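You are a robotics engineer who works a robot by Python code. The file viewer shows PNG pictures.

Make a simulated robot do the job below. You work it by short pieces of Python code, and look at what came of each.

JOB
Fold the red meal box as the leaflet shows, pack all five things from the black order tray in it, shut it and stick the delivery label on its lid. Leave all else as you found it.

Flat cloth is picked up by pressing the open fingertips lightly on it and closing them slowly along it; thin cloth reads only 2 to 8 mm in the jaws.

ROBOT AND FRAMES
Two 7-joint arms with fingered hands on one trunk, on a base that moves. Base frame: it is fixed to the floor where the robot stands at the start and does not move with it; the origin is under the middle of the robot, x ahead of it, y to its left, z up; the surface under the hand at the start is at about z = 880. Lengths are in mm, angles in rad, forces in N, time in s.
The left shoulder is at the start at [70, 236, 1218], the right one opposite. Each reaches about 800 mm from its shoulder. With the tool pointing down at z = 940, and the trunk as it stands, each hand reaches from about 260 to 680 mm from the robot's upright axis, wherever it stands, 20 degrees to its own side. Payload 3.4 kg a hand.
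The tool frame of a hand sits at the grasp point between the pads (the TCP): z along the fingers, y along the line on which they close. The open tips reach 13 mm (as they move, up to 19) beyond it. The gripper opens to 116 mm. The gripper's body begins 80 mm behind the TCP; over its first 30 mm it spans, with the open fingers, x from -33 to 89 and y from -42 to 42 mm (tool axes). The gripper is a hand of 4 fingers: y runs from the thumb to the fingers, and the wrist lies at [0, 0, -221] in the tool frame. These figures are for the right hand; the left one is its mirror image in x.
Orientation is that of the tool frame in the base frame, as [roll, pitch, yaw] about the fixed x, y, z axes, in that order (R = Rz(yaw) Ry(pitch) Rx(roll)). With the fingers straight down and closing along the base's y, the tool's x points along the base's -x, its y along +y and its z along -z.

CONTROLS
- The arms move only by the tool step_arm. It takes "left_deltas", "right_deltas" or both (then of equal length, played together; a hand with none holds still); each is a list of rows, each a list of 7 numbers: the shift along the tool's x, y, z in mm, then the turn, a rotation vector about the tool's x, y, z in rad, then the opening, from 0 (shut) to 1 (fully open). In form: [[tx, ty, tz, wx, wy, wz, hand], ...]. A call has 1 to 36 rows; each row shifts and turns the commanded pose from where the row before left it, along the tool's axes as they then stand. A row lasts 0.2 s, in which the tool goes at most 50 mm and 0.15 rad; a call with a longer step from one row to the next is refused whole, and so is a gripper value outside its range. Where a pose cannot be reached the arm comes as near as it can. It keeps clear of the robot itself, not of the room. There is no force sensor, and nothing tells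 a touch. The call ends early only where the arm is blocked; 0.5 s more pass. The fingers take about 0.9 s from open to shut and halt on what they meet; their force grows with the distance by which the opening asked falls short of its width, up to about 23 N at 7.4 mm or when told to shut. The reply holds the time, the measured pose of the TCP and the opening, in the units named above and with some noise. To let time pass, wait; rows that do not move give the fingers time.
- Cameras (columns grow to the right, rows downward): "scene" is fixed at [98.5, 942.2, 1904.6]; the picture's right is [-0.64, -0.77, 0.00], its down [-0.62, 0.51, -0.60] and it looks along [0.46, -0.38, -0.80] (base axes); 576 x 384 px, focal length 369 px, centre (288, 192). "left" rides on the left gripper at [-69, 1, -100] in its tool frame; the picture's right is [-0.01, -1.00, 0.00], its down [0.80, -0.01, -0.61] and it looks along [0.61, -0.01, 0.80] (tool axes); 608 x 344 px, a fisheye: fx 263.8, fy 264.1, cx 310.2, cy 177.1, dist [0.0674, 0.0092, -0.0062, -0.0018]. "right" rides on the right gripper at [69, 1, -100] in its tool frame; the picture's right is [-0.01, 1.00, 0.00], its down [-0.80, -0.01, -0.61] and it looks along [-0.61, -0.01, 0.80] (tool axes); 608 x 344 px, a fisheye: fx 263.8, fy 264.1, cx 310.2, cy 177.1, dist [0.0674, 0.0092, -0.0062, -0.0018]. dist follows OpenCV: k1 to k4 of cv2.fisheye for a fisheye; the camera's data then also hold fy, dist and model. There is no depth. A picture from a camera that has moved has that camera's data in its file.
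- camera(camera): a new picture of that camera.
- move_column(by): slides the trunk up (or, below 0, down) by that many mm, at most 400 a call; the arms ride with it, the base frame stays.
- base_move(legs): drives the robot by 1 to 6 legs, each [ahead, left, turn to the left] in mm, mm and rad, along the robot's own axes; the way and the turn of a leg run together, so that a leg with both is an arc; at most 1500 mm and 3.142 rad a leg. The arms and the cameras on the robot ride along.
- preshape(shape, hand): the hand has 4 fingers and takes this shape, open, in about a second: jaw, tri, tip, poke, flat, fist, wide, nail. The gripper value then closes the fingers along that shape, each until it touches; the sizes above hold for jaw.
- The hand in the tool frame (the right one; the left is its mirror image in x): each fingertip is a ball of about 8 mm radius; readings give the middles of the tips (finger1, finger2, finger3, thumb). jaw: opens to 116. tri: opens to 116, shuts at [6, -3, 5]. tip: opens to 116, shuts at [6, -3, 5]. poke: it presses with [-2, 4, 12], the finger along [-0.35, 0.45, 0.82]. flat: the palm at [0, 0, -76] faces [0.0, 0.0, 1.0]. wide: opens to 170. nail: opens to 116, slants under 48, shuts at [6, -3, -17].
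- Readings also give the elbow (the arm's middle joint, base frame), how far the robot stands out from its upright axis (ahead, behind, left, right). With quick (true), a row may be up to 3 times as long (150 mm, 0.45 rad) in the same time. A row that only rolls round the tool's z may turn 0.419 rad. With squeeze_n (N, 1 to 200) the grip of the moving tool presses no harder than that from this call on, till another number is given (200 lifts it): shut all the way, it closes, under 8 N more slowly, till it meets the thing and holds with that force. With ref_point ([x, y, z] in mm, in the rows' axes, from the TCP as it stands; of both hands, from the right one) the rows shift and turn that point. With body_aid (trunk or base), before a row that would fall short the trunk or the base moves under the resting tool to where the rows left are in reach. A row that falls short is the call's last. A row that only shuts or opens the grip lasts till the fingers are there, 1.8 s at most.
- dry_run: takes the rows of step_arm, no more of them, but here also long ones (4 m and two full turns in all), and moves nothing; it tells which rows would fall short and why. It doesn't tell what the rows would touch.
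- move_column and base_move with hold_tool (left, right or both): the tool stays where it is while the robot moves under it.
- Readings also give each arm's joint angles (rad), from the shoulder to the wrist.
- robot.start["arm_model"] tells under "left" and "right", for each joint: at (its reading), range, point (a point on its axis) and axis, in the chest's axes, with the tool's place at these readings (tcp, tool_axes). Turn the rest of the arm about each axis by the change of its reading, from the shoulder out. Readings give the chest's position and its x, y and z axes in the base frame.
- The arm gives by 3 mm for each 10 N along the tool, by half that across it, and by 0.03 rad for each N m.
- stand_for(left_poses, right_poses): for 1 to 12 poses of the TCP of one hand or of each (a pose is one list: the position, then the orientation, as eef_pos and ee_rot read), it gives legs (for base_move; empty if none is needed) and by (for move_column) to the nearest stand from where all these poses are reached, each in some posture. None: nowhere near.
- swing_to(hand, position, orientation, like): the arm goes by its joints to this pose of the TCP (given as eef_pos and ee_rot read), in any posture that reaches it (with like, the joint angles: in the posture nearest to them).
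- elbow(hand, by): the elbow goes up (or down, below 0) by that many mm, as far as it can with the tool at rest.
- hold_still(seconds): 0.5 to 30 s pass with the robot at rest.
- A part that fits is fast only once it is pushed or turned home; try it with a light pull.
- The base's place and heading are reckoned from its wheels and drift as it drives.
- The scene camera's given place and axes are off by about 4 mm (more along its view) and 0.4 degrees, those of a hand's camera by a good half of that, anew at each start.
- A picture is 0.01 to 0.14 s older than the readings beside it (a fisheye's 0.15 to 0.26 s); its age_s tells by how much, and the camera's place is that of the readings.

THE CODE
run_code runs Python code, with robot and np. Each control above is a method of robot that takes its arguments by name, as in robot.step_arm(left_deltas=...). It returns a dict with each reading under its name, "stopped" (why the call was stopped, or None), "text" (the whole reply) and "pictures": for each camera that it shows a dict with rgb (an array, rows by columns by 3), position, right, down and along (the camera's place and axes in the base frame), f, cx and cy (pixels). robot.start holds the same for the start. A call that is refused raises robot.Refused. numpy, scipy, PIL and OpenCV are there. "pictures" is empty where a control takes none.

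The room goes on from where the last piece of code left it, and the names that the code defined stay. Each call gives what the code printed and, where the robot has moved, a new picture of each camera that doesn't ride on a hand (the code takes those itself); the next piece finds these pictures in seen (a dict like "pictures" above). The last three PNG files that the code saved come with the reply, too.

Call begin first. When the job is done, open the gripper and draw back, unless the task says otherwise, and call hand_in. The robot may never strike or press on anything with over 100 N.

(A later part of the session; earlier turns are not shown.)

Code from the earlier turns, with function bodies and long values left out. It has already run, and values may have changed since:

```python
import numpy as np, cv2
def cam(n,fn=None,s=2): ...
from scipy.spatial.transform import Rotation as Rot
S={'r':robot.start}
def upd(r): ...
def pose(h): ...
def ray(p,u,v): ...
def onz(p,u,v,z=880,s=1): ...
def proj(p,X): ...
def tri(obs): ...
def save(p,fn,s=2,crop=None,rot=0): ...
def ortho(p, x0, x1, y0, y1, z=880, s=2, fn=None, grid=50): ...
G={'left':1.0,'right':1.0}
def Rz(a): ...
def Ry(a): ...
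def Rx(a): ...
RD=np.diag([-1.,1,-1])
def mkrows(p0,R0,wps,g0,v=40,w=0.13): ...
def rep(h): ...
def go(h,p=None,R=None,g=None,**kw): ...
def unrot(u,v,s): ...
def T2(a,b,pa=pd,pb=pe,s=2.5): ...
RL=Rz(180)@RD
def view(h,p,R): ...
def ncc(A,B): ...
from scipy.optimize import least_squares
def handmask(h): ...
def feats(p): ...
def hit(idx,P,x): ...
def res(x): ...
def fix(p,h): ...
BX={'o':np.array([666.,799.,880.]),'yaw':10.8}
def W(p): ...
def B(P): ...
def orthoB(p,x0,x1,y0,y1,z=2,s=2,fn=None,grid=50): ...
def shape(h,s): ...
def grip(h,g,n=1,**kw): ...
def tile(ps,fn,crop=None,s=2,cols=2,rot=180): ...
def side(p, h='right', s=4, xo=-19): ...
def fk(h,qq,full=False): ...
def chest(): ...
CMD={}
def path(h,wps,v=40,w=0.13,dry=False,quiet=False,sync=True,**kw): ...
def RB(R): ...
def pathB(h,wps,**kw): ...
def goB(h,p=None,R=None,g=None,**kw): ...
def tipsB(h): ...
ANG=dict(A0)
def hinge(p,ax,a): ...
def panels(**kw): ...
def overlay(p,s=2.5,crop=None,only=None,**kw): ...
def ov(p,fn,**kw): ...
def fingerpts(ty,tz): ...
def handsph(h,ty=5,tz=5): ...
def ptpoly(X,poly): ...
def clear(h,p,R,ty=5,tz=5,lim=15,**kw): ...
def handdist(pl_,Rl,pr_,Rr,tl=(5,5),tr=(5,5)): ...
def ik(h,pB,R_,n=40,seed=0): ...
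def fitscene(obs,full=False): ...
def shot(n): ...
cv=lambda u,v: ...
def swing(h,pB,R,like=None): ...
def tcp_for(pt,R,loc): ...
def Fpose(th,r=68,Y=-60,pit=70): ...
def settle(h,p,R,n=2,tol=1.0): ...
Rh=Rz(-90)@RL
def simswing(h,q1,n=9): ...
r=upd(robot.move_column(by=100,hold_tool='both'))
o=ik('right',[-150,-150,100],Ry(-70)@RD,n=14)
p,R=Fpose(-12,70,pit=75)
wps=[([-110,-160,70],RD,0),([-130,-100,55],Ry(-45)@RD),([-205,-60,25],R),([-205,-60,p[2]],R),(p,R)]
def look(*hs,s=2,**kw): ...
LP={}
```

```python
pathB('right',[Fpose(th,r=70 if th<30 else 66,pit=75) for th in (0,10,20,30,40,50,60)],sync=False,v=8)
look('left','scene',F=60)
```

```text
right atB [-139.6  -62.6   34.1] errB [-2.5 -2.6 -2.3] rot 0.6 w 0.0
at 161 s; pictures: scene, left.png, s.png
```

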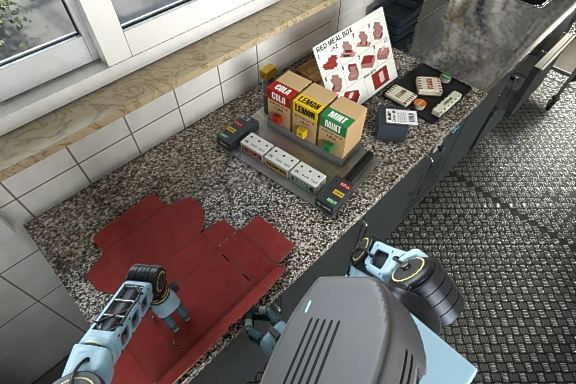

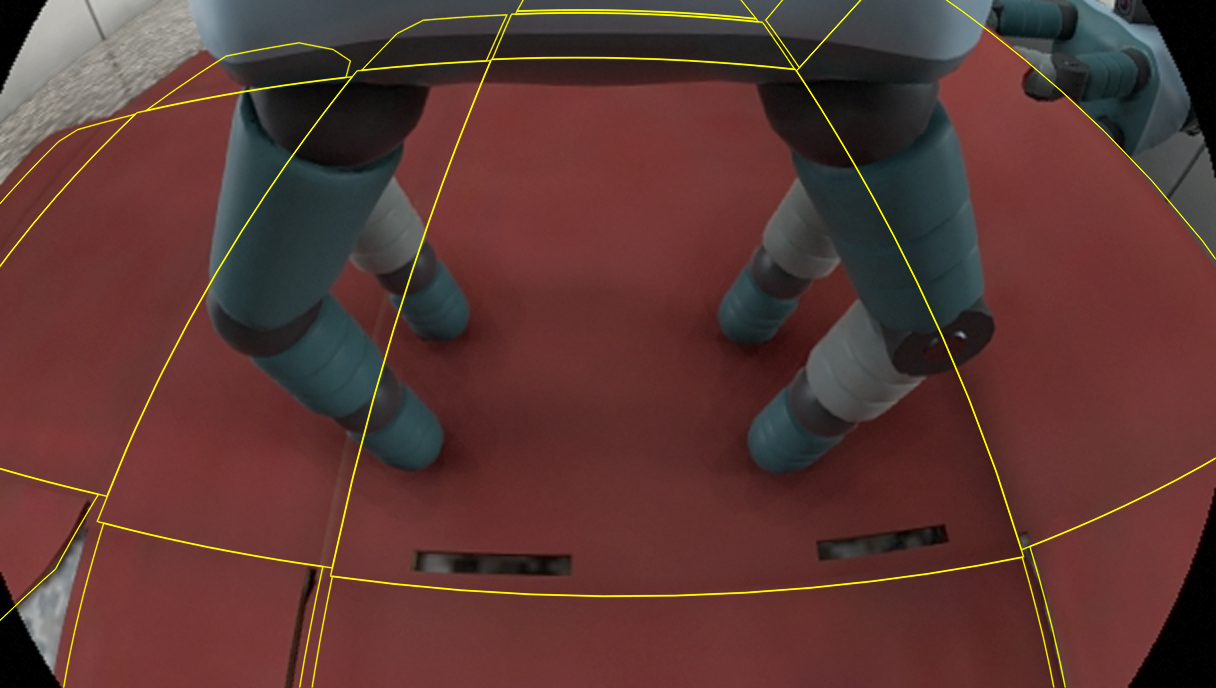

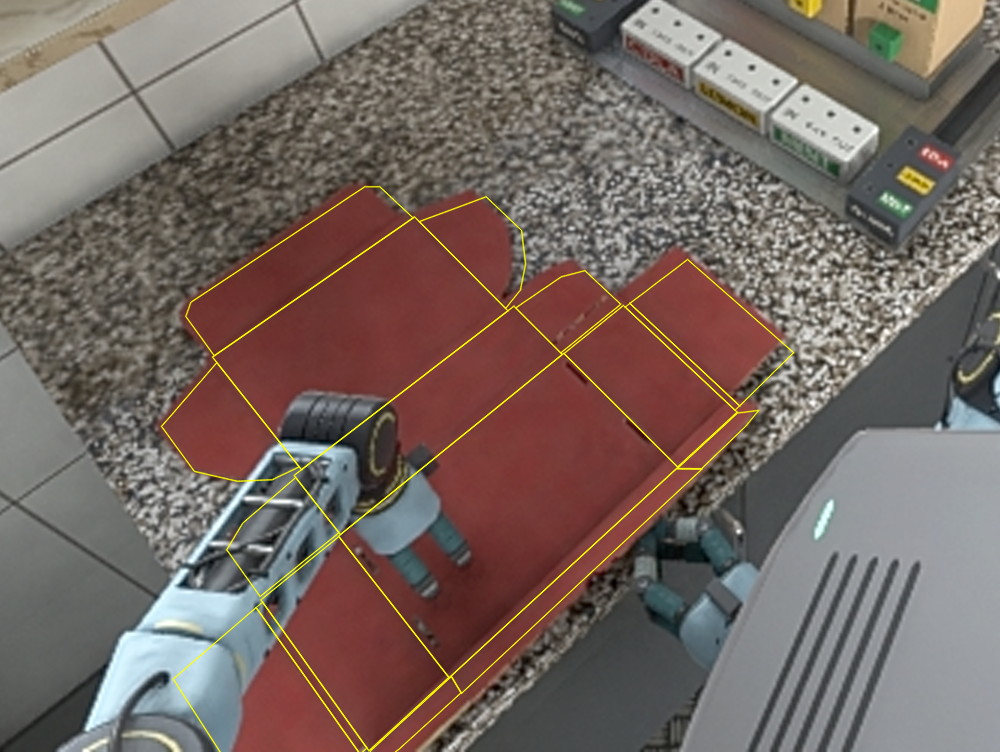

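```python
q1=shot('right')
pathB('right',[Fpose(th,r=66,pit=75) for th in (50,40,30)],sync=False,v=8)
goB('right',[-215,-60,15],sync=False,v=10); goB('right',[-215,-60,60],Ry(-45)@RD,1,sync=False)
goB('left',[25,85,60],sync=False,v=15); goB('left',[0,200,120],Rh,1)
upd(robot.hold_still(seconds=1))
ov(q1,'a.png',s=2,F=60)
look('left','right',F=30)
```

```text
right atB [-158.6  -61.5    8.1] errB [-0.7 -1.5 -0.8] rot 0.4 w 0.0
right atB [-215.4  -59.    14. ] errB [-0.4  1.  -1. ] rot 0.5 w 0.0
right atB [-215.4  -60.4   60.6] errB [-0.4 -0.4  0.6] rot 0.5 w 115.3
left atB [24.2 83.6 60.8] errB [-0.8 -1.4  0.8] rot 0.4 w 68.9
left atB [ -1.6 201.9 117.7] errB [-1.6  1.9 -2.3] rot 0.1 w 115.8
at 171 s; pictures: scene, a.png, left.png, right.png
```

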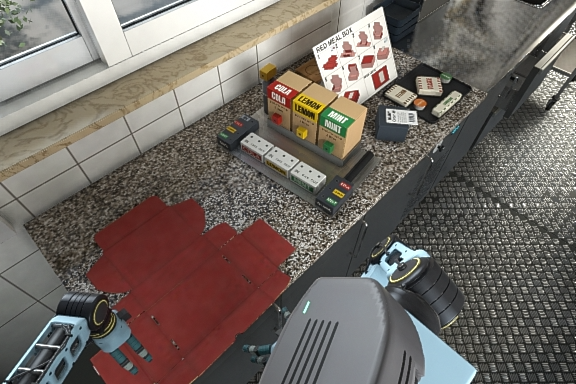

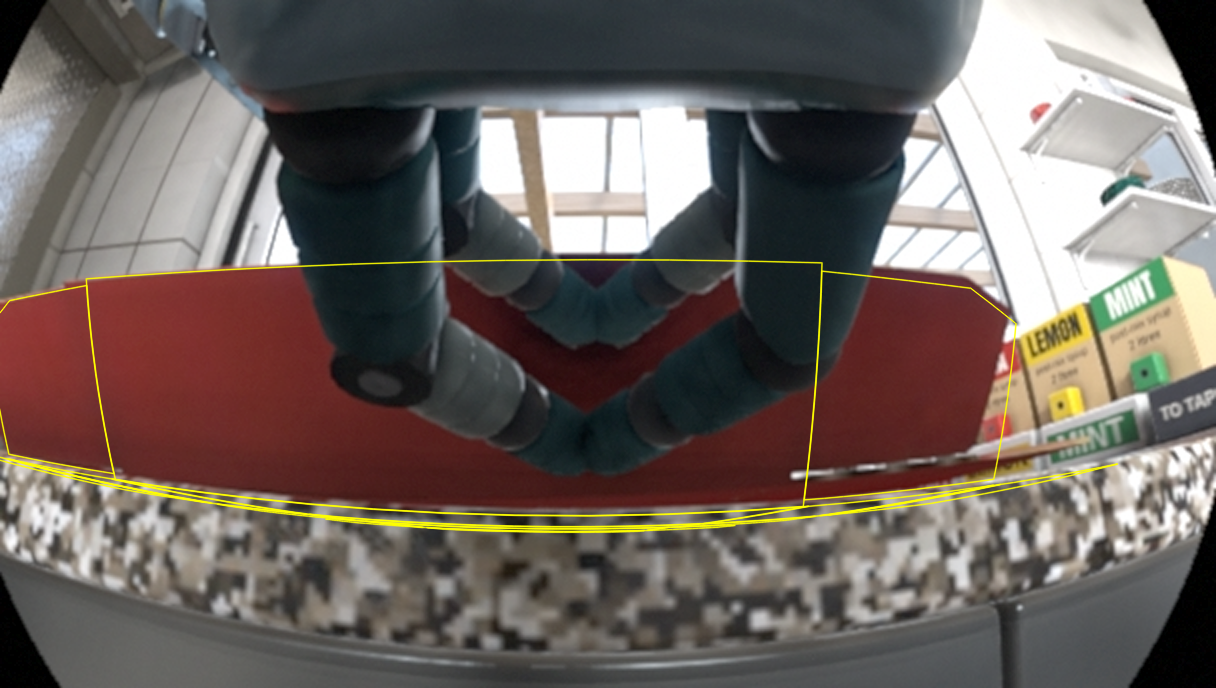

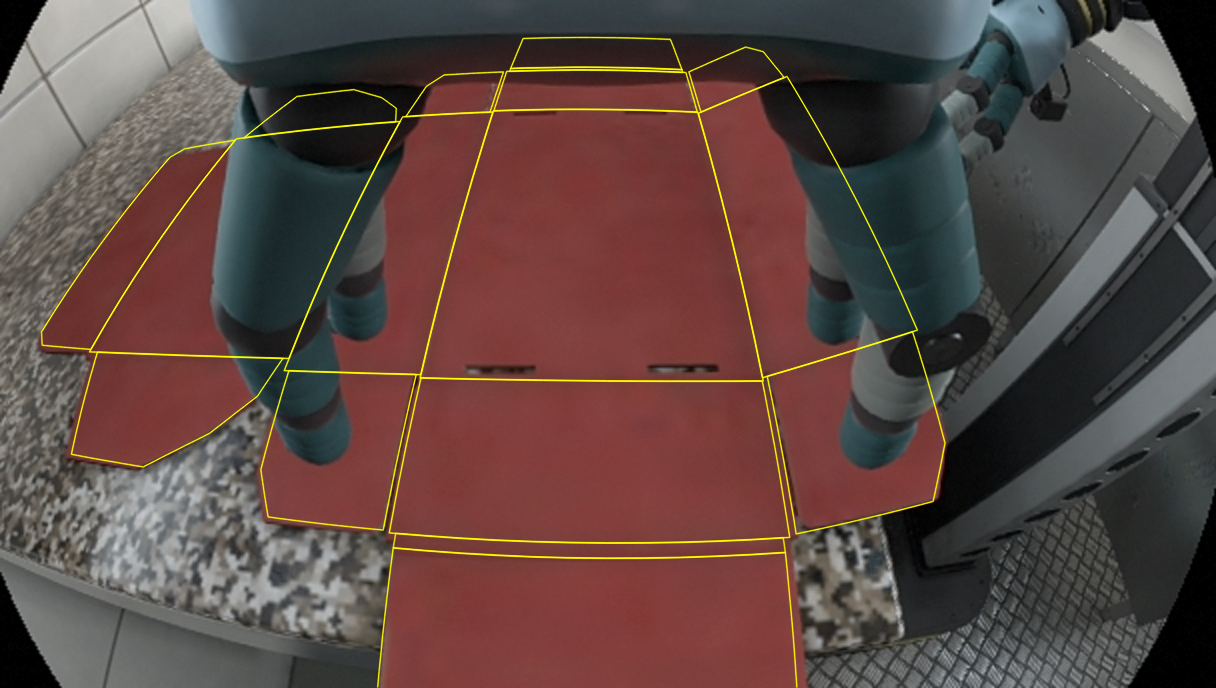

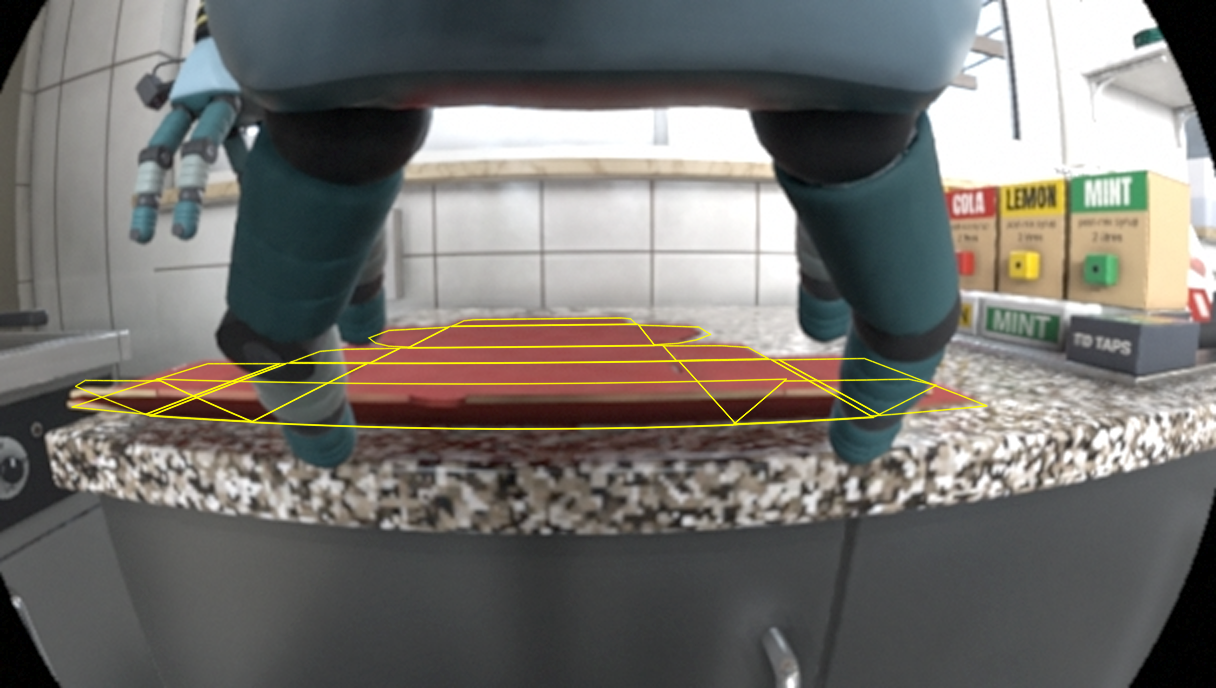

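```python
ANG['F']=24
Rh=Rz(179)@RL
HOLD=(np.array([5,-5,12.]),Rh)
for th in (24,60,90,110,125):
    p,R=Fpose(th,r=62,Y=-18,pit=75 if th<80 else 58); print(th,p,clear('right',p,R,F=th),'| hold:',clear('left',*HOLD,66,5,F=th),'hd %.0f'%handdist(*HOLD,p,R,(66,5)))
pathB('left',[([10,100,130],RL),([10,30,130],Rz(90)@RL),([5,-5,130],Rh)]); rep('left')
goB('left',[5,-5,28],Rh,quiet=True); settle('left',[5,-5,28],Rh); goB('left',[5,-5,12],sync=False,v=8)
look('left')
```

```text
24 [-156.5  -18.     0.7] F 0t, counter 14t | hold: floor -3t, counter -1t hd 121
60 [-135.   -18.    32.9] F 0t, counter 5t | hold: floor -3t, counter -1t hd 95
90 [-109.8  -18.    49.3] F 0t | hold: floor -3t, counter -1t hd 65
110 [-88.1 -18.   48.7] F 0t | hold: floor -3t, counter -1t hd 44
125 [-72.6 -18.   43.3] floor 15t, F -2t | hold: floor -3t, F 14f, counter -1t hd 31
left atB [  5.2  -6.7 132.9] errB [ 0.2 -1.7  2.9] rot 0.5 w 115.8
left [ 547.8  897.9 1012.9] x [-1.0, -0.07, 0.0] y [-0.07, 1.0, 0.01] z [-0.0, 0.01, -1.0] w 115.8 q [1.7, 0.01, -2.06, 1.16, 1.9, -1.19, 2.62]
left atB [ 5.1 -4.9 15.8] errB [0.1 0.1 3.8] rot 0.2 w 115.8
at 182 s; pictures: scene, left.png
```

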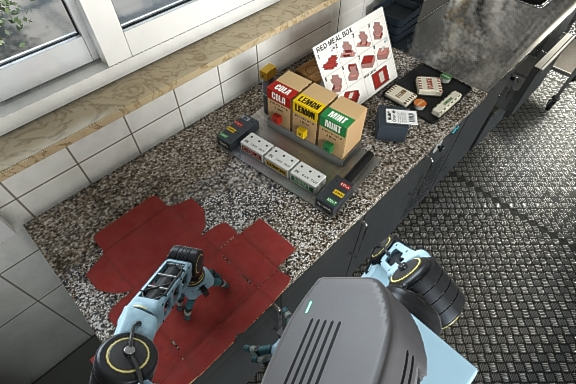

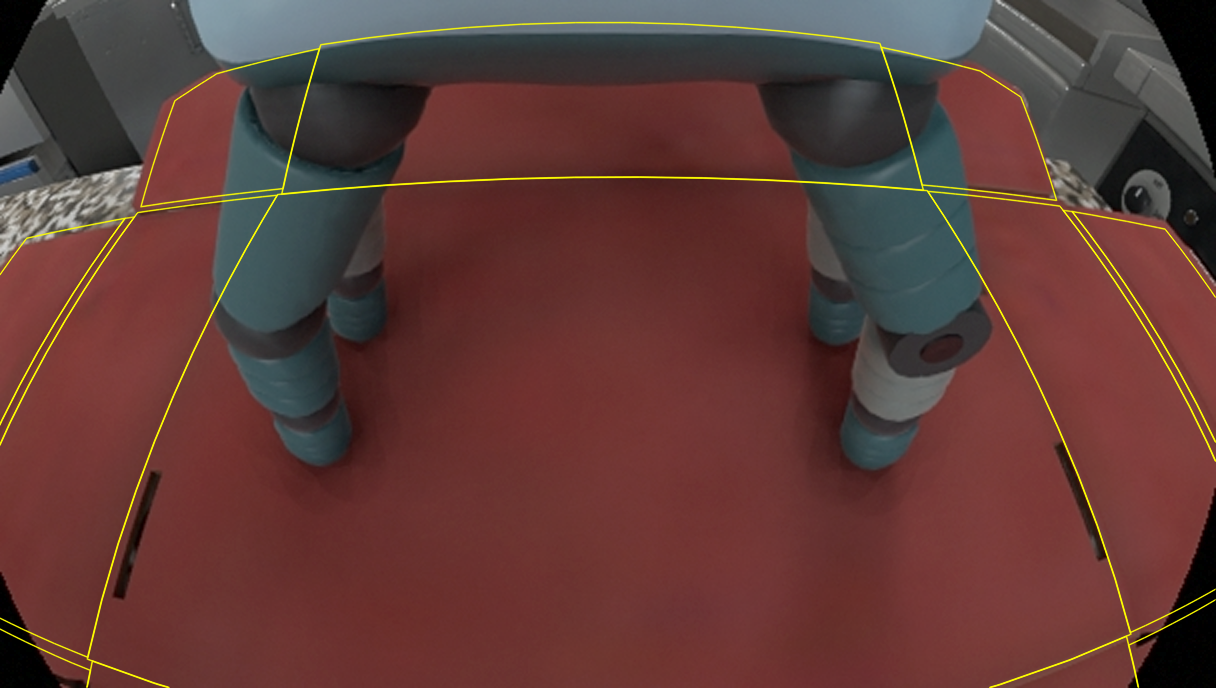

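```python
def Fp(th): return Fpose(th,r=np.interp(th,[0,40,125],[70,65,65]),Y=-20,pit=np.interp(th,[70,125],[75,55]))
p,R=Fp(10)
pathB('right',[([-215,-20,40],R,0),([-212,-20,p[2]],R)],v=30); settle('right',[-212,-20,p[2]],R); goB('right',p,R,sync=False,v=15)
pathB('right',[Fp(th) for th in (20,30,40,50,60,70,80,90)],sync=False,v=7)
ov(shot('left'),'a.png',s=2,F=90)
pathB('right',[Fp(th) for th in (100,110,121)],sync=False,v=6)
look('left','scene',F=121)
```

```text
right atB [-208.   -20.7  -14.6] errB [ 4.  -0.7 -1.4] rot 0.2 w 48.1
right atB [-166.4  -21.9  -13. ] errB [-0.9 -1.9  0.2] rot 0.2 w 0.0
right atB [-109.   -21.2   49.9] errB [-1.7 -1.2 -0.2] rot 0.3 w 0.0
right atB [-78.8 -20.7  48.5] errB [-3.4 -0.7  0.4] rot 0.3 w 0.0
at 193 s; pictures: scene, a.png, left.png, s.png
```

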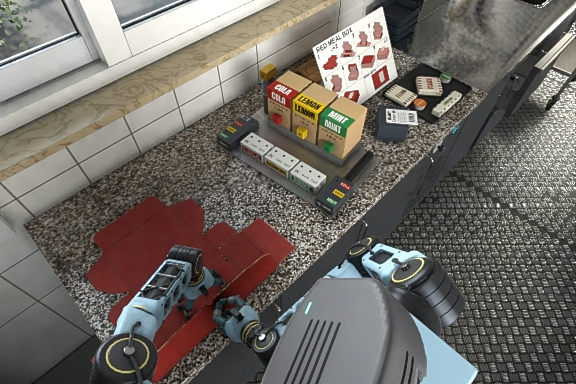

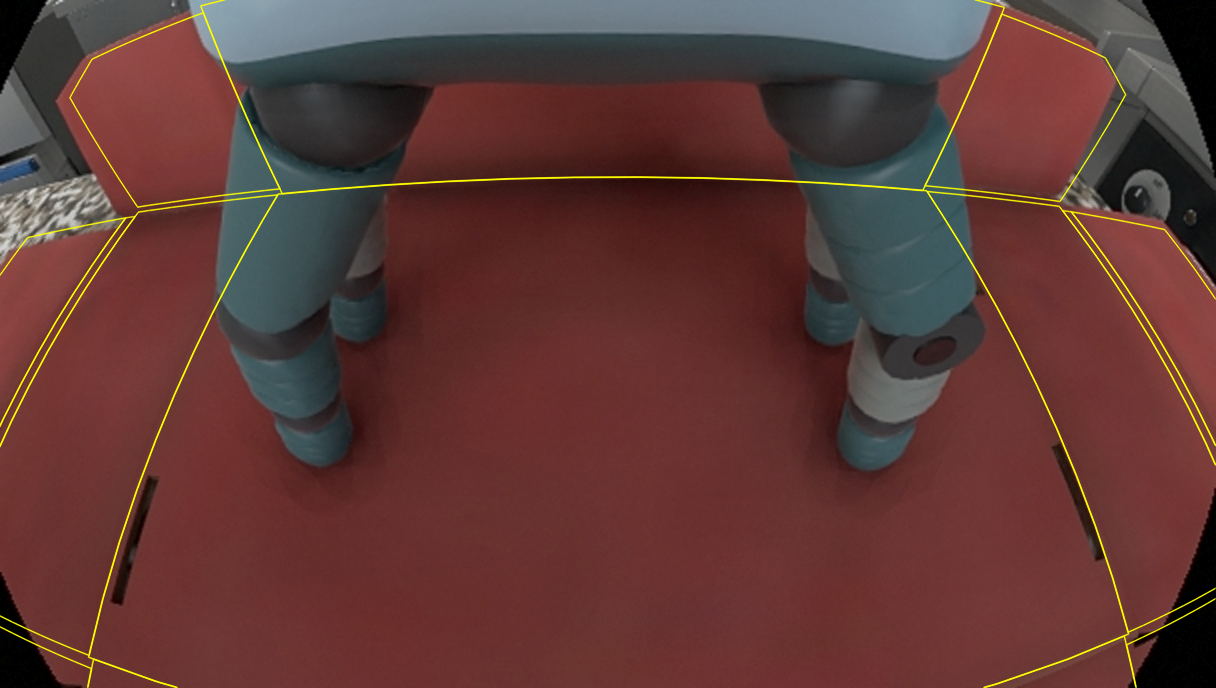

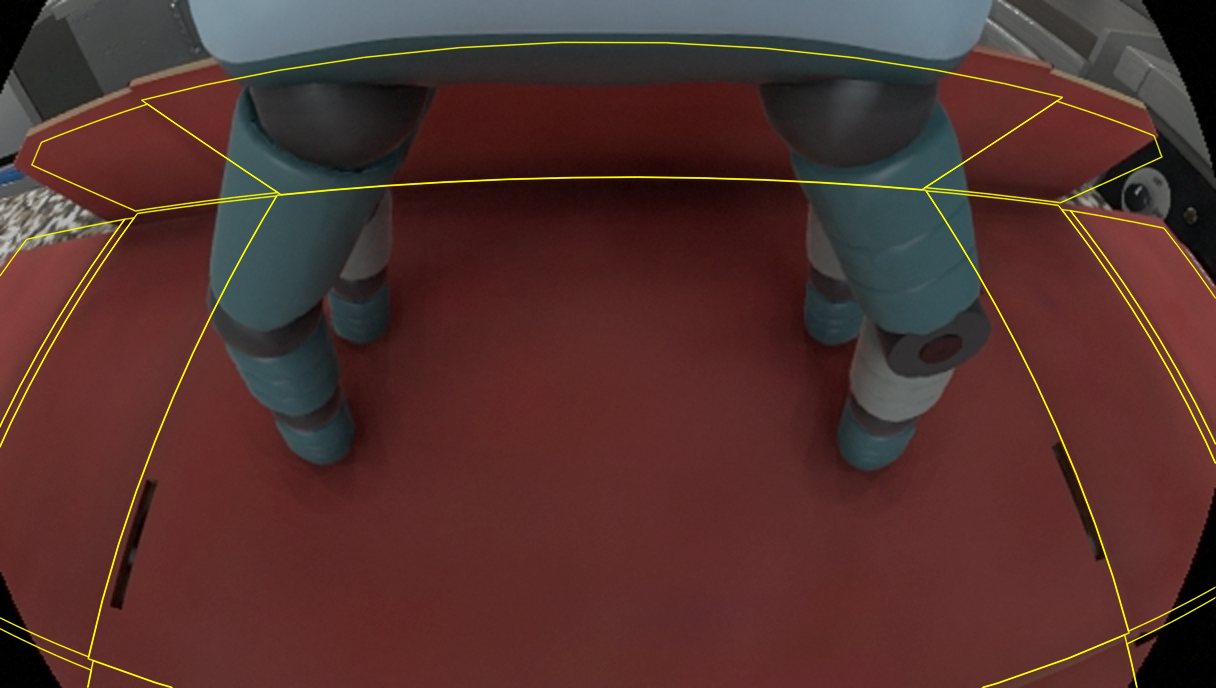

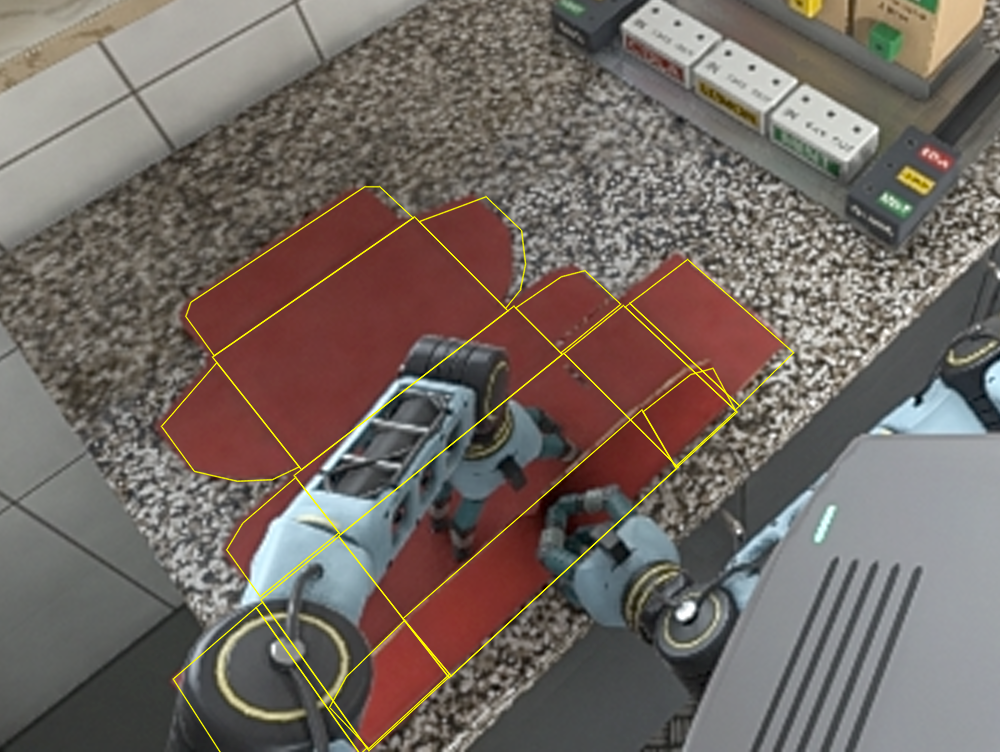

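```python
pathB('right',[Fp(th) for th in (105,90,75)],sync=False,v=8)
pathB('right',[([-190,-40,60],Ry(-50)@RD),([-160,-200,110],Ry(-20)@RD,1),([-60,-290,130],Rz(70)@RD)],sync=False)
upd(robot.hold_still(seconds=1))
look('right','scene',F=85)
```

```text
right atB [-124.5  -20.5   43.8] errB [-2.2 -0.5 -0.7] rot 0.2 w 0.0
right atB [-174.3 -130.6   87.3] errB [-114.3  159.4  -42.7] rot 76.9 w 68.9
at 198 s; pictures: scene, right.png, s.png
```

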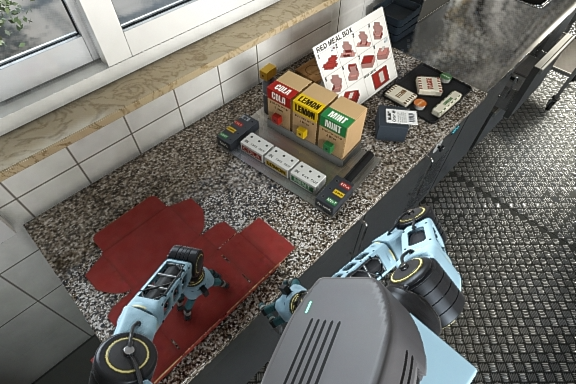

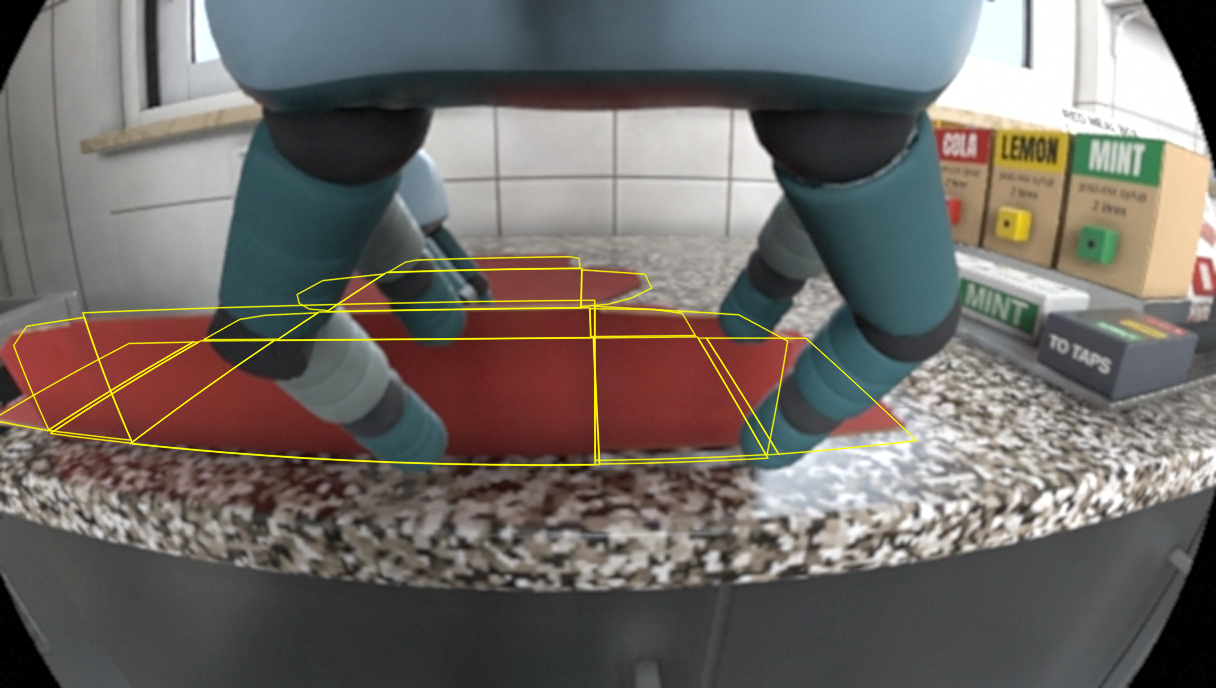

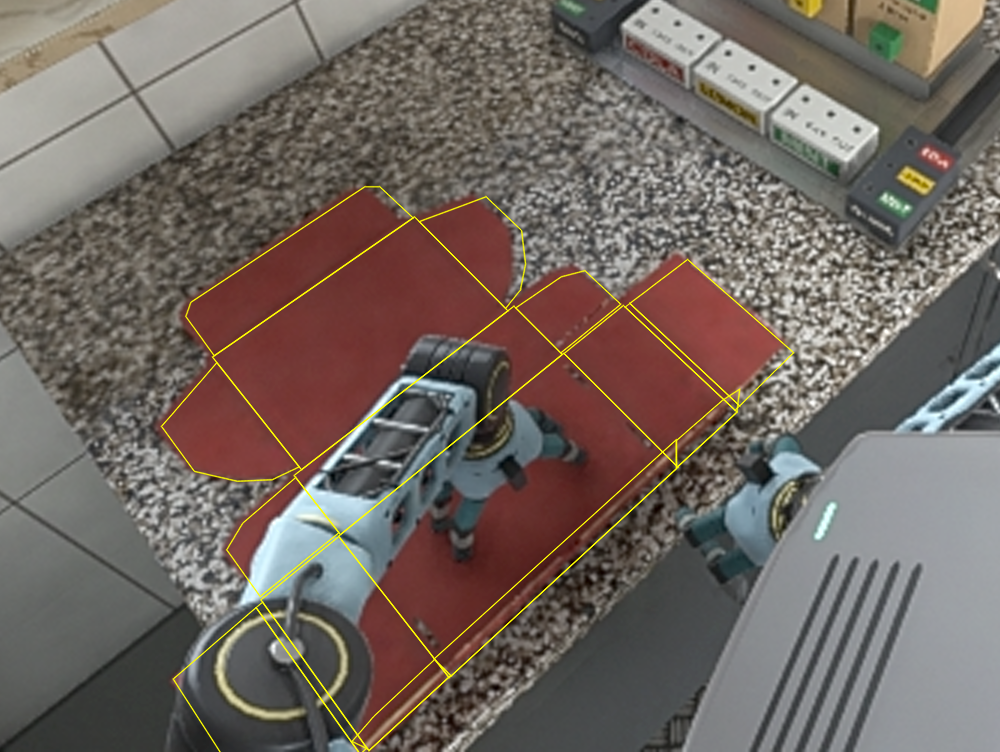

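```python
print(S['r']['text'][:0]); 
_path=path
def path(h,wps,v=40,w=0.13,dry=False,quiet=False,sync=True,**kw):
    p0,R0=pose(h) if (sync or h not in CMD) else CMD[h]
    rows,p,R,g=mkrows(p0,R0,wps,G[h],v,w)
    if dry:
        r=robot.dry_run(**{h+'_deltas':rows[:36]}); t=r['text'].split('\n')[0][:400]; print(t); return t.startswith('every')
    for i in range(0,len(rows),36):
        ch=rows[i:i+36]
        d=robot.dry_run(**{h+'_deltas':ch})['text'].split('\n')[0]
        if not d.startswith('every') and not kw.get('body_aid'): raise RuntimeError('not run (chunk %d): '%i+d[:400])
        r=upd(robot.step_arm(**{h+'_deltas':ch},**kw)); G[h]=ch[-1][6]
        if r['stopped']: break
    pm,Rm=pose(h); bad=r['stopped'] or np.linalg.norm(pm-p)>15
    CMD[h]=(p,R) if not bad else pose(h)
    if not quiet or bad: print(h,'atB',B(pm),'errB',(pm-p)@Rz(BX['yaw']),'rot %.1f'%np.degrees(Rot.from_matrix(R.T@Rm).magnitude()),'w',r[h+'_width'])
    if bad: raise RuntimeError('short/stopped: %s | %s'%(r['stopped'],[l for l in r['text'].split('\n') if 'row' in l or 'block' in l]))
    return r
_shot=shot
def shot(n):
    p=_shot(n); r=S['r']; sp=[]
    for h in('left','right'):
        P0,R=pose(h); ft=np.array(r[h+'_fingertips']); s_=handsph(h,np.abs(ft[:,1]).mean(),ft[:,2].mean())
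        if h==n: s_=s_[(s_[:,4]<2)]
        sp.append(np.c_[P0+s_[:,:3]@R.T,s_[:,3]+2])
        if h!=n:
            wr=P0-221*R[:,2];el=np.array(r[h+'_elbow']);c0,Rc=chest();sh=c0+Rc@np.array([67,236 if h=='left' else -236,0])
            sp.append(np.c_[np.r_[np.linspace(wr,el,10),np.linspace(el,sh,10)],np.full(20,62)])
    c0,Rc=chest()
    if n=='scene': sp.append(np.c_[[c0+Rc@np.array(x) for x in ([40,0,280],[40,0,150],[0,100,0],[0,-100,0])],[150,130,130,130]])
    p['occ']=np.concatenate(sp); return p
def occmask(p):
    m=np.zeros(p['rgb'].shape[:2],np.uint8)
    for x,y,z,r_ in p['occ']:
        d=np.array([x,y,z])-p['position'];L=np.linalg.norm(d)
        if L<r_*1.05 or d@p['along']<.05*L: continue
        u=np.cross(d,p['down']);u/=np.linalg.norm(u);v_=np.cross(d/L,u);t=np.linspace(0,6.28,14)[:,None]
        q=p['position']+d+(np.cos(t)*u+np.sin(t)*v_)*r_/np.sqrt(1-(r_/L)**2)
        if p.get('model')!='fisheye' and ((q-p['position'])@p['along']).min()<20: continue
        cv2.fillPoly(m,[np.round(proj(p,q)).astype(np.int32)],1)
    if p.get('model')=='fisheye':
        yy,xx=np.mgrid[:344,:608]; m[np.hypot(xx-310,yy-177)>300]=1; m[286:,90:520]=1
    m[:2]=1;m[-2:]=1;m[:,:2]=1;m[:,-2:]=1
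    return cv2.dilate(m,np.ones((5,5)))
def redmask(p,s=3):
    im=cv2.resize(cv2.GaussianBlur(p['rgb'],(0,0),.5),None,fx=s,fy=s,interpolation=cv2.INTER_CUBIC).astype(float)
    m=(((im[...,0]-im[...,1])>.30*im[...,0]+4)&(im[...,1]<im[...,2]*1.5+8)).astype(np.uint8)
    k=np.ones((3*s,3*s)); return cv2.morphologyEx(cv2.morphologyEx(m,cv2.MORPH_CLOSE,k),cv2.MORPH_OPEN,k)
from scipy.ndimage import map_coordinates
def fit(pics,free,posefree=True,apply=True,pts=(),its=5,prior=25):
    s=3;D=[]
    for p in pics:
        m=redmask(p,s); sd=(cv2.distanceTransform(1-m,cv2.DIST_L2,5)-cv2.distanceTransform(m,cv2.DIST_L2,5))/s; D.append((cv2.GaussianBlur(sd,(0,0),1.5),occmask(p)))
    def geo(x):
        P=panels(**{k:ANG[k]+x[3+i] for i,k in enumerate(free)}); return {n:W(v@Rz(x[2]).T+np.array([x[0],x[1],0])) for n,v in P.items()}
    def samp(P): return {n:np.concatenate([np.linspace(v[i],v[(i+1)%len(v)],10,endpoint=False) for i in range(len(v))]) for n,v in P.items()}
    x=np.zeros(3+len(free))
    for it in range(its):
        Sx=samp(geo(x));allp=np.concatenate(list(Sx.values()));sel=[]
        for p,(sd,oc) in zip(pics,D):
            m=np.zeros(sd.shape,np.uint8)
            for n,v in Sx.items():
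                uv=np.round((proj(p,v)+.5)*s-.5).astype(np.int32); cv2.fillPoly(m,[uv],1); cv2.polylines(m,[uv],True,1,1)
            m=cv2.morphologyEx(m,cv2.MORPH_CLOSE,np.ones((13,13))); di=cv2.distanceTransform(m,cv2.DIST_L2,5); uv=proj(p,allp)
            ok=(uv[:,0]>2)&(uv[:,1]>2)&(uv[:,0]<oc.shape[1]-3)&(uv[:,1]<oc.shape[0]-3); ui=np.clip(uv,0,[oc.shape[1]-1,oc.shape[0]-1]).astype(int)
            ok&=(oc[ui[:,1],ui[:,0]]==0)&(map_coordinates(di,((uv[:,::-1]+.5)*s-.5).T,order=1)<2.5); sel.append(ok)
        def f(x):
            P=geo(x);allp=np.concatenate(list(samp(P).values()));o=[]
            for p,(sd,oc),ok in zip(pics,D,sel): o.append(map_coordinates(sd,((proj(p,allp[ok])[:,::-1]+.5)*s-.5).T,order=1,mode='nearest'))
            for p,n,i,u,v in pts: o+= [proj(p,P[n][i])-np.array([u,v])]*8
            return np.r_[np.concatenate(o),x[:3]*(np.array([.03,.03,.1]) if posefree else 100),x[3:]/prior]
        so=least_squares(f,x,loss='cauchy',f_scale=[5,3,2,1.2,1.2,1.2,1.2][it],diff_step=None,x_scale=1,jac=lambda x:np.stack([(f(x+.2*e)-f(x-.2*e))/.4 for e in np.eye(len(x))],1),max_nfev=15); x=so.x
    sg=np.sqrt(np.diag(np.linalg.inv(so.jac.T@so.jac+1e-6*np.eye(len(x)))))
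    print('fit d',x[:3],{k:'%.1f±%.1f'%(ANG[k]+x[3+i],sg[3+i]) for i,k in enumerate(free)},'n',[int(o.sum()) for o in sel],'med %.2f'%np.median(np.abs(so.fun)))
    if apply:
        for i,k in enumerate(free): ANG[k]=float(ANG[k]+x[3+i])
        BX['o']=W([x[0],x[1],0]);BX['yaw']+=x[2]
G['right']=.6
pathB('right',[([-150,-150,75],Ry(-25)@RD,1),([-120,-230,75],RD),([-80,-300,110],Rz(75)@RD)])
ANG['F']=76
pics=[shot(n) for n in('right','left','scene')]
fit(pics,['F','FL','FR']); look('right','scene')
```

```text
right atB [ -80.2 -296.6  108.7] errB [-0.2  3.4 -1.3] rot 0.3 w 115.2
fit d [ 2.9 -1.   1.8] {'F': '76.1±0.3', 'FL': '3.6±0.6', 'FR': '2.6±0.3'} n [98, 88, 208] med 1.13
at 203 s; pictures: scene, right.png, s.png
```

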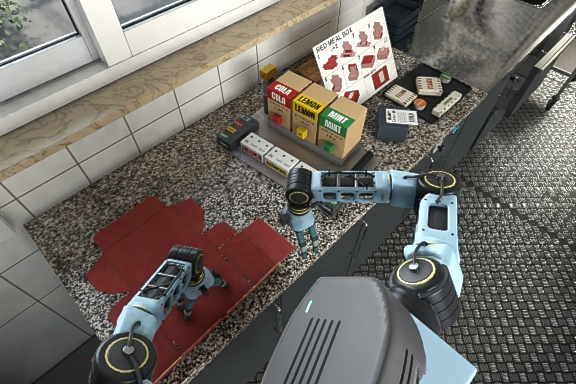

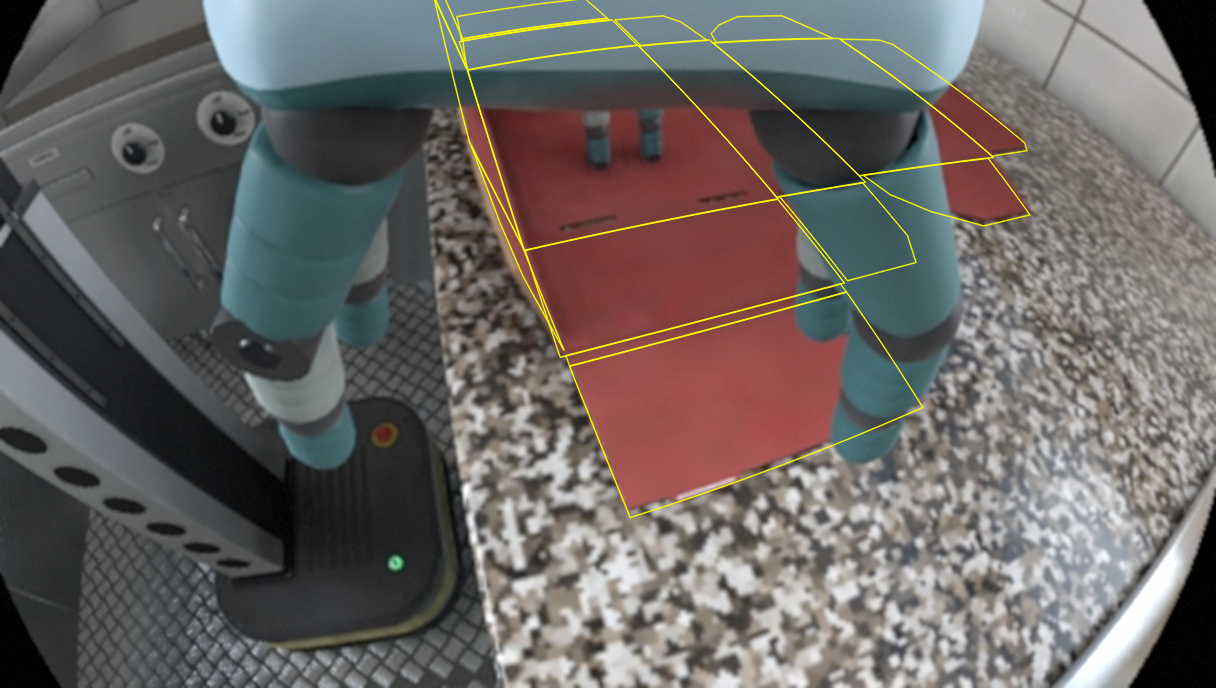

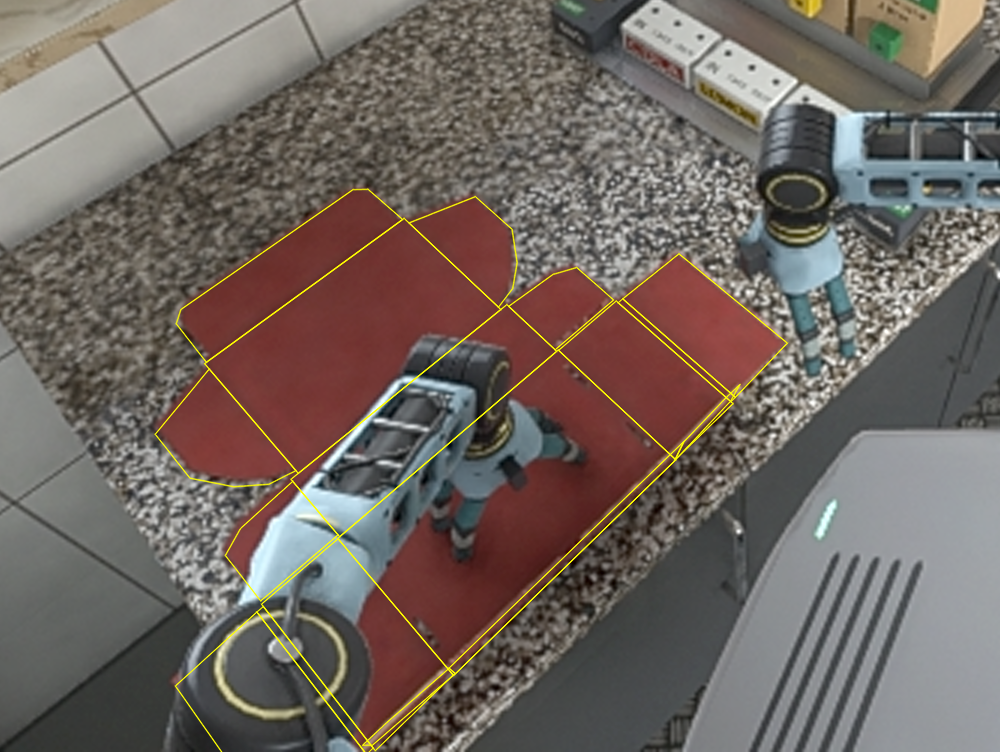

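```python
_hs=handsph
def handsph(h,ty=5,tz=5):
    m=1 if h=='right' else -1
    return np.r_[_hs(h,ty,tz),[[-m*46,y,z,17,3] for y in(-8,8) for z in(-122,-140)]]
ANG['FL']=ANG['FR']=0
pl_=B(pose('left')[0]); goB('left',[pl_[0],pl_[1],28],sync=False,quiet=True)
goB('left',[28,-5,28],Rz(177)@RL,quiet=True); settle('left',[28,-5,28],Rz(177)@RL); goB('left',[28,-5,12],sync=False,v=8)
HOLD=(np.array([28,-5,15.]),Rh)
def Fp(th): return Fpose(th,r=66,Y=-20,pit=np.interp(th,[70,125,140],[72,48,36]))
for th in (70,90,110,125,138):
    p,R=Fp(th); print(th,p,clear('right',p,R,F=th),'| hold:',clear('left',*HOLD,66,5,F=th),'hd %.0f'%handdist(*HOLD,p,R,(66,5)))
p,R=Fp(66)
pathB('right',[([-150,-230,70],RD,0),([-160,-120,50],Ry(-40)@RD),([-165,-20,42],R)],v=35); settle('right',[-165,-20,42],R)
pathB('right',[Fp(th) for th in (66,80,90,100,110,120,130,138)],sync=False,v=7)
keep=dict(ANG); ANG['F']=135; pics=[shot(n) for n in('left','right','scene')]; fit(pics,['F'],apply=False); look('left','scene'); ANG.update(keep)
```

```text
left atB [28.2 -5.1 15. ] errB [ 0.2 -0.1  3. ] rot 0.2 w 114.9
70 [-128.2  -20.    43.2] F 0t | hold: floor 0t, counter 2t hd 101
90 [-108.5  -20.    52.1] F 0t | hold: floor 0t, counter 2t hd 80
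110 [-87.5 -20.   53.3] F 0t | hold: floor 0t, counter 2t hd 64
125 [-72.4 -20.   49.3] F 0t | hold: floor 0t, counter 2t hd 49
138 [-61.6 -20.   44. ] F 0t | hold: floor 0t, counter 2t hd 40
right atB [-165.4  -18.9   40.5] errB [-0.4  1.1 -1.5] rot 0.4 w 0.0
right atB [-64.  -22.2  46. ] errB [-2.4 -2.2  2. ] rot 0.4 w 0.0
fit d [ 3.6  0.2 -0.4] {'F': '134.6±0.2'} n [84, 105, 213] med 0.82
at 220 s; pictures: scene, left.png, s.png
```

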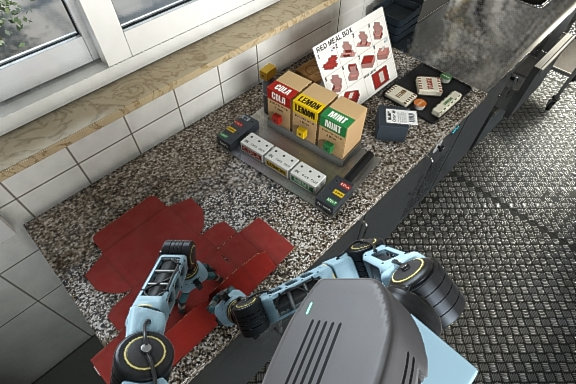

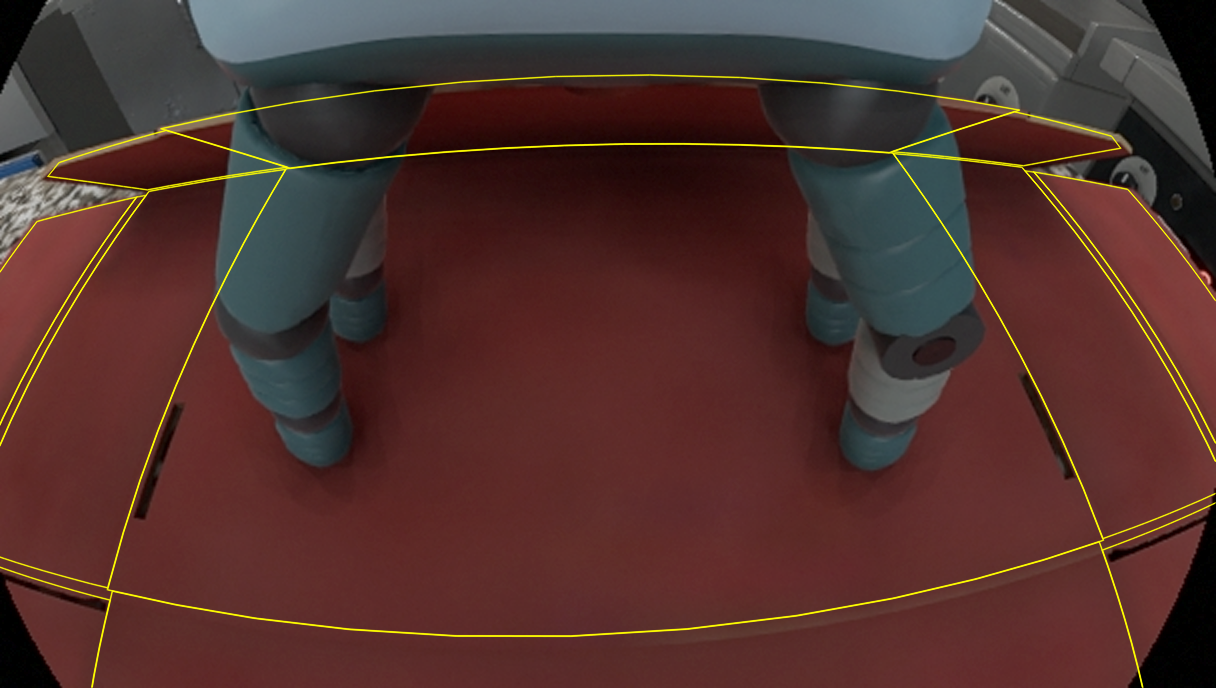

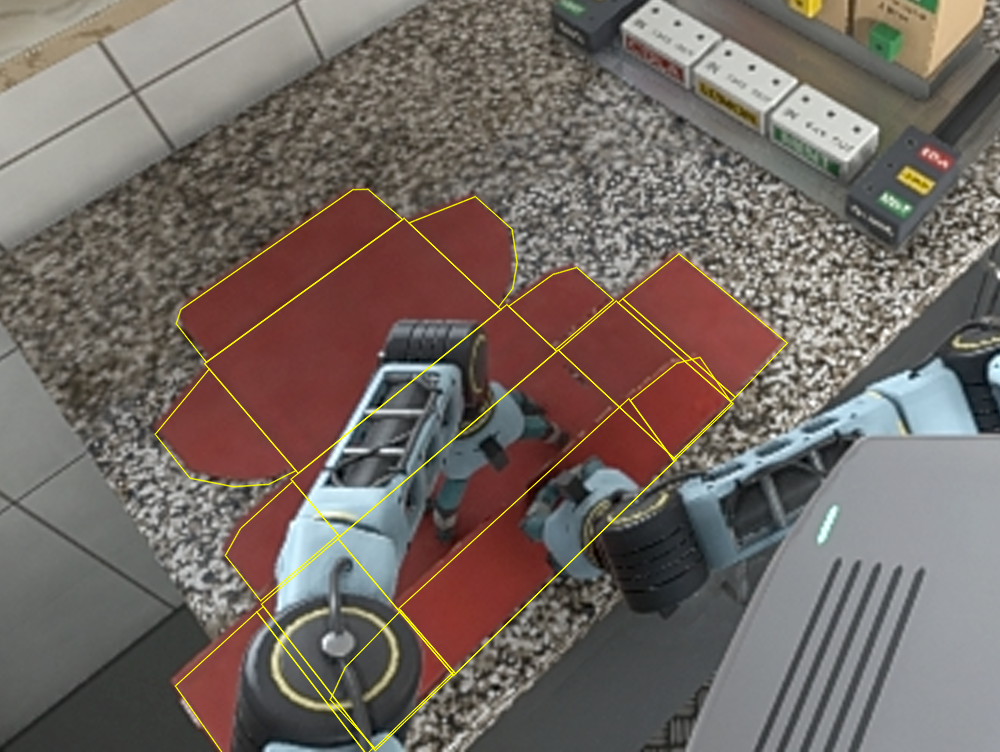

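```python
pathB('right',[Fp(th) for th in (125,110,95,80)],sync=False,v=10)
pathB('right',[([-165,-60,50],Ry(-50)@RD),([-150,-150,75],Ry(-25)@RD,1),([-120,-230,75],RD),([-60,-300,130],Rz(75)@RD)])
goB('left',[28,-5,60],sync=False,v=15,quiet=True)
pathB('left',[([28,60,150],Rz(120)@RL),([0,150,150],Rz(20)@RL),([-60,260,140],Rz(-75)@RL)])
upd(robot.hold_still(seconds=1)); ANG['F']=88
pics=[shot(n) for n in('right','left','scene')]
fit(pics,['F']); look('right','left')
```

```text
right atB [-119.   -22.5   46.8] errB [-0.3 -2.5 -1.8] rot 0.0 w 0.0
right atB [ -58.2 -299.3  131.2] errB [1.8 0.7 1.2] rot 0.2 w 116.2
left atB [-57.3 260.7 140.2] errB [2.7 0.7 0.2] rot 0.2 w 116.1
fit d [ 2.3  1.4 -0.3] {'F': '92.1±0.2'} n [142, 177, 225] med 0.81
at 238 s; pictures: scene, right.png, left.png
```

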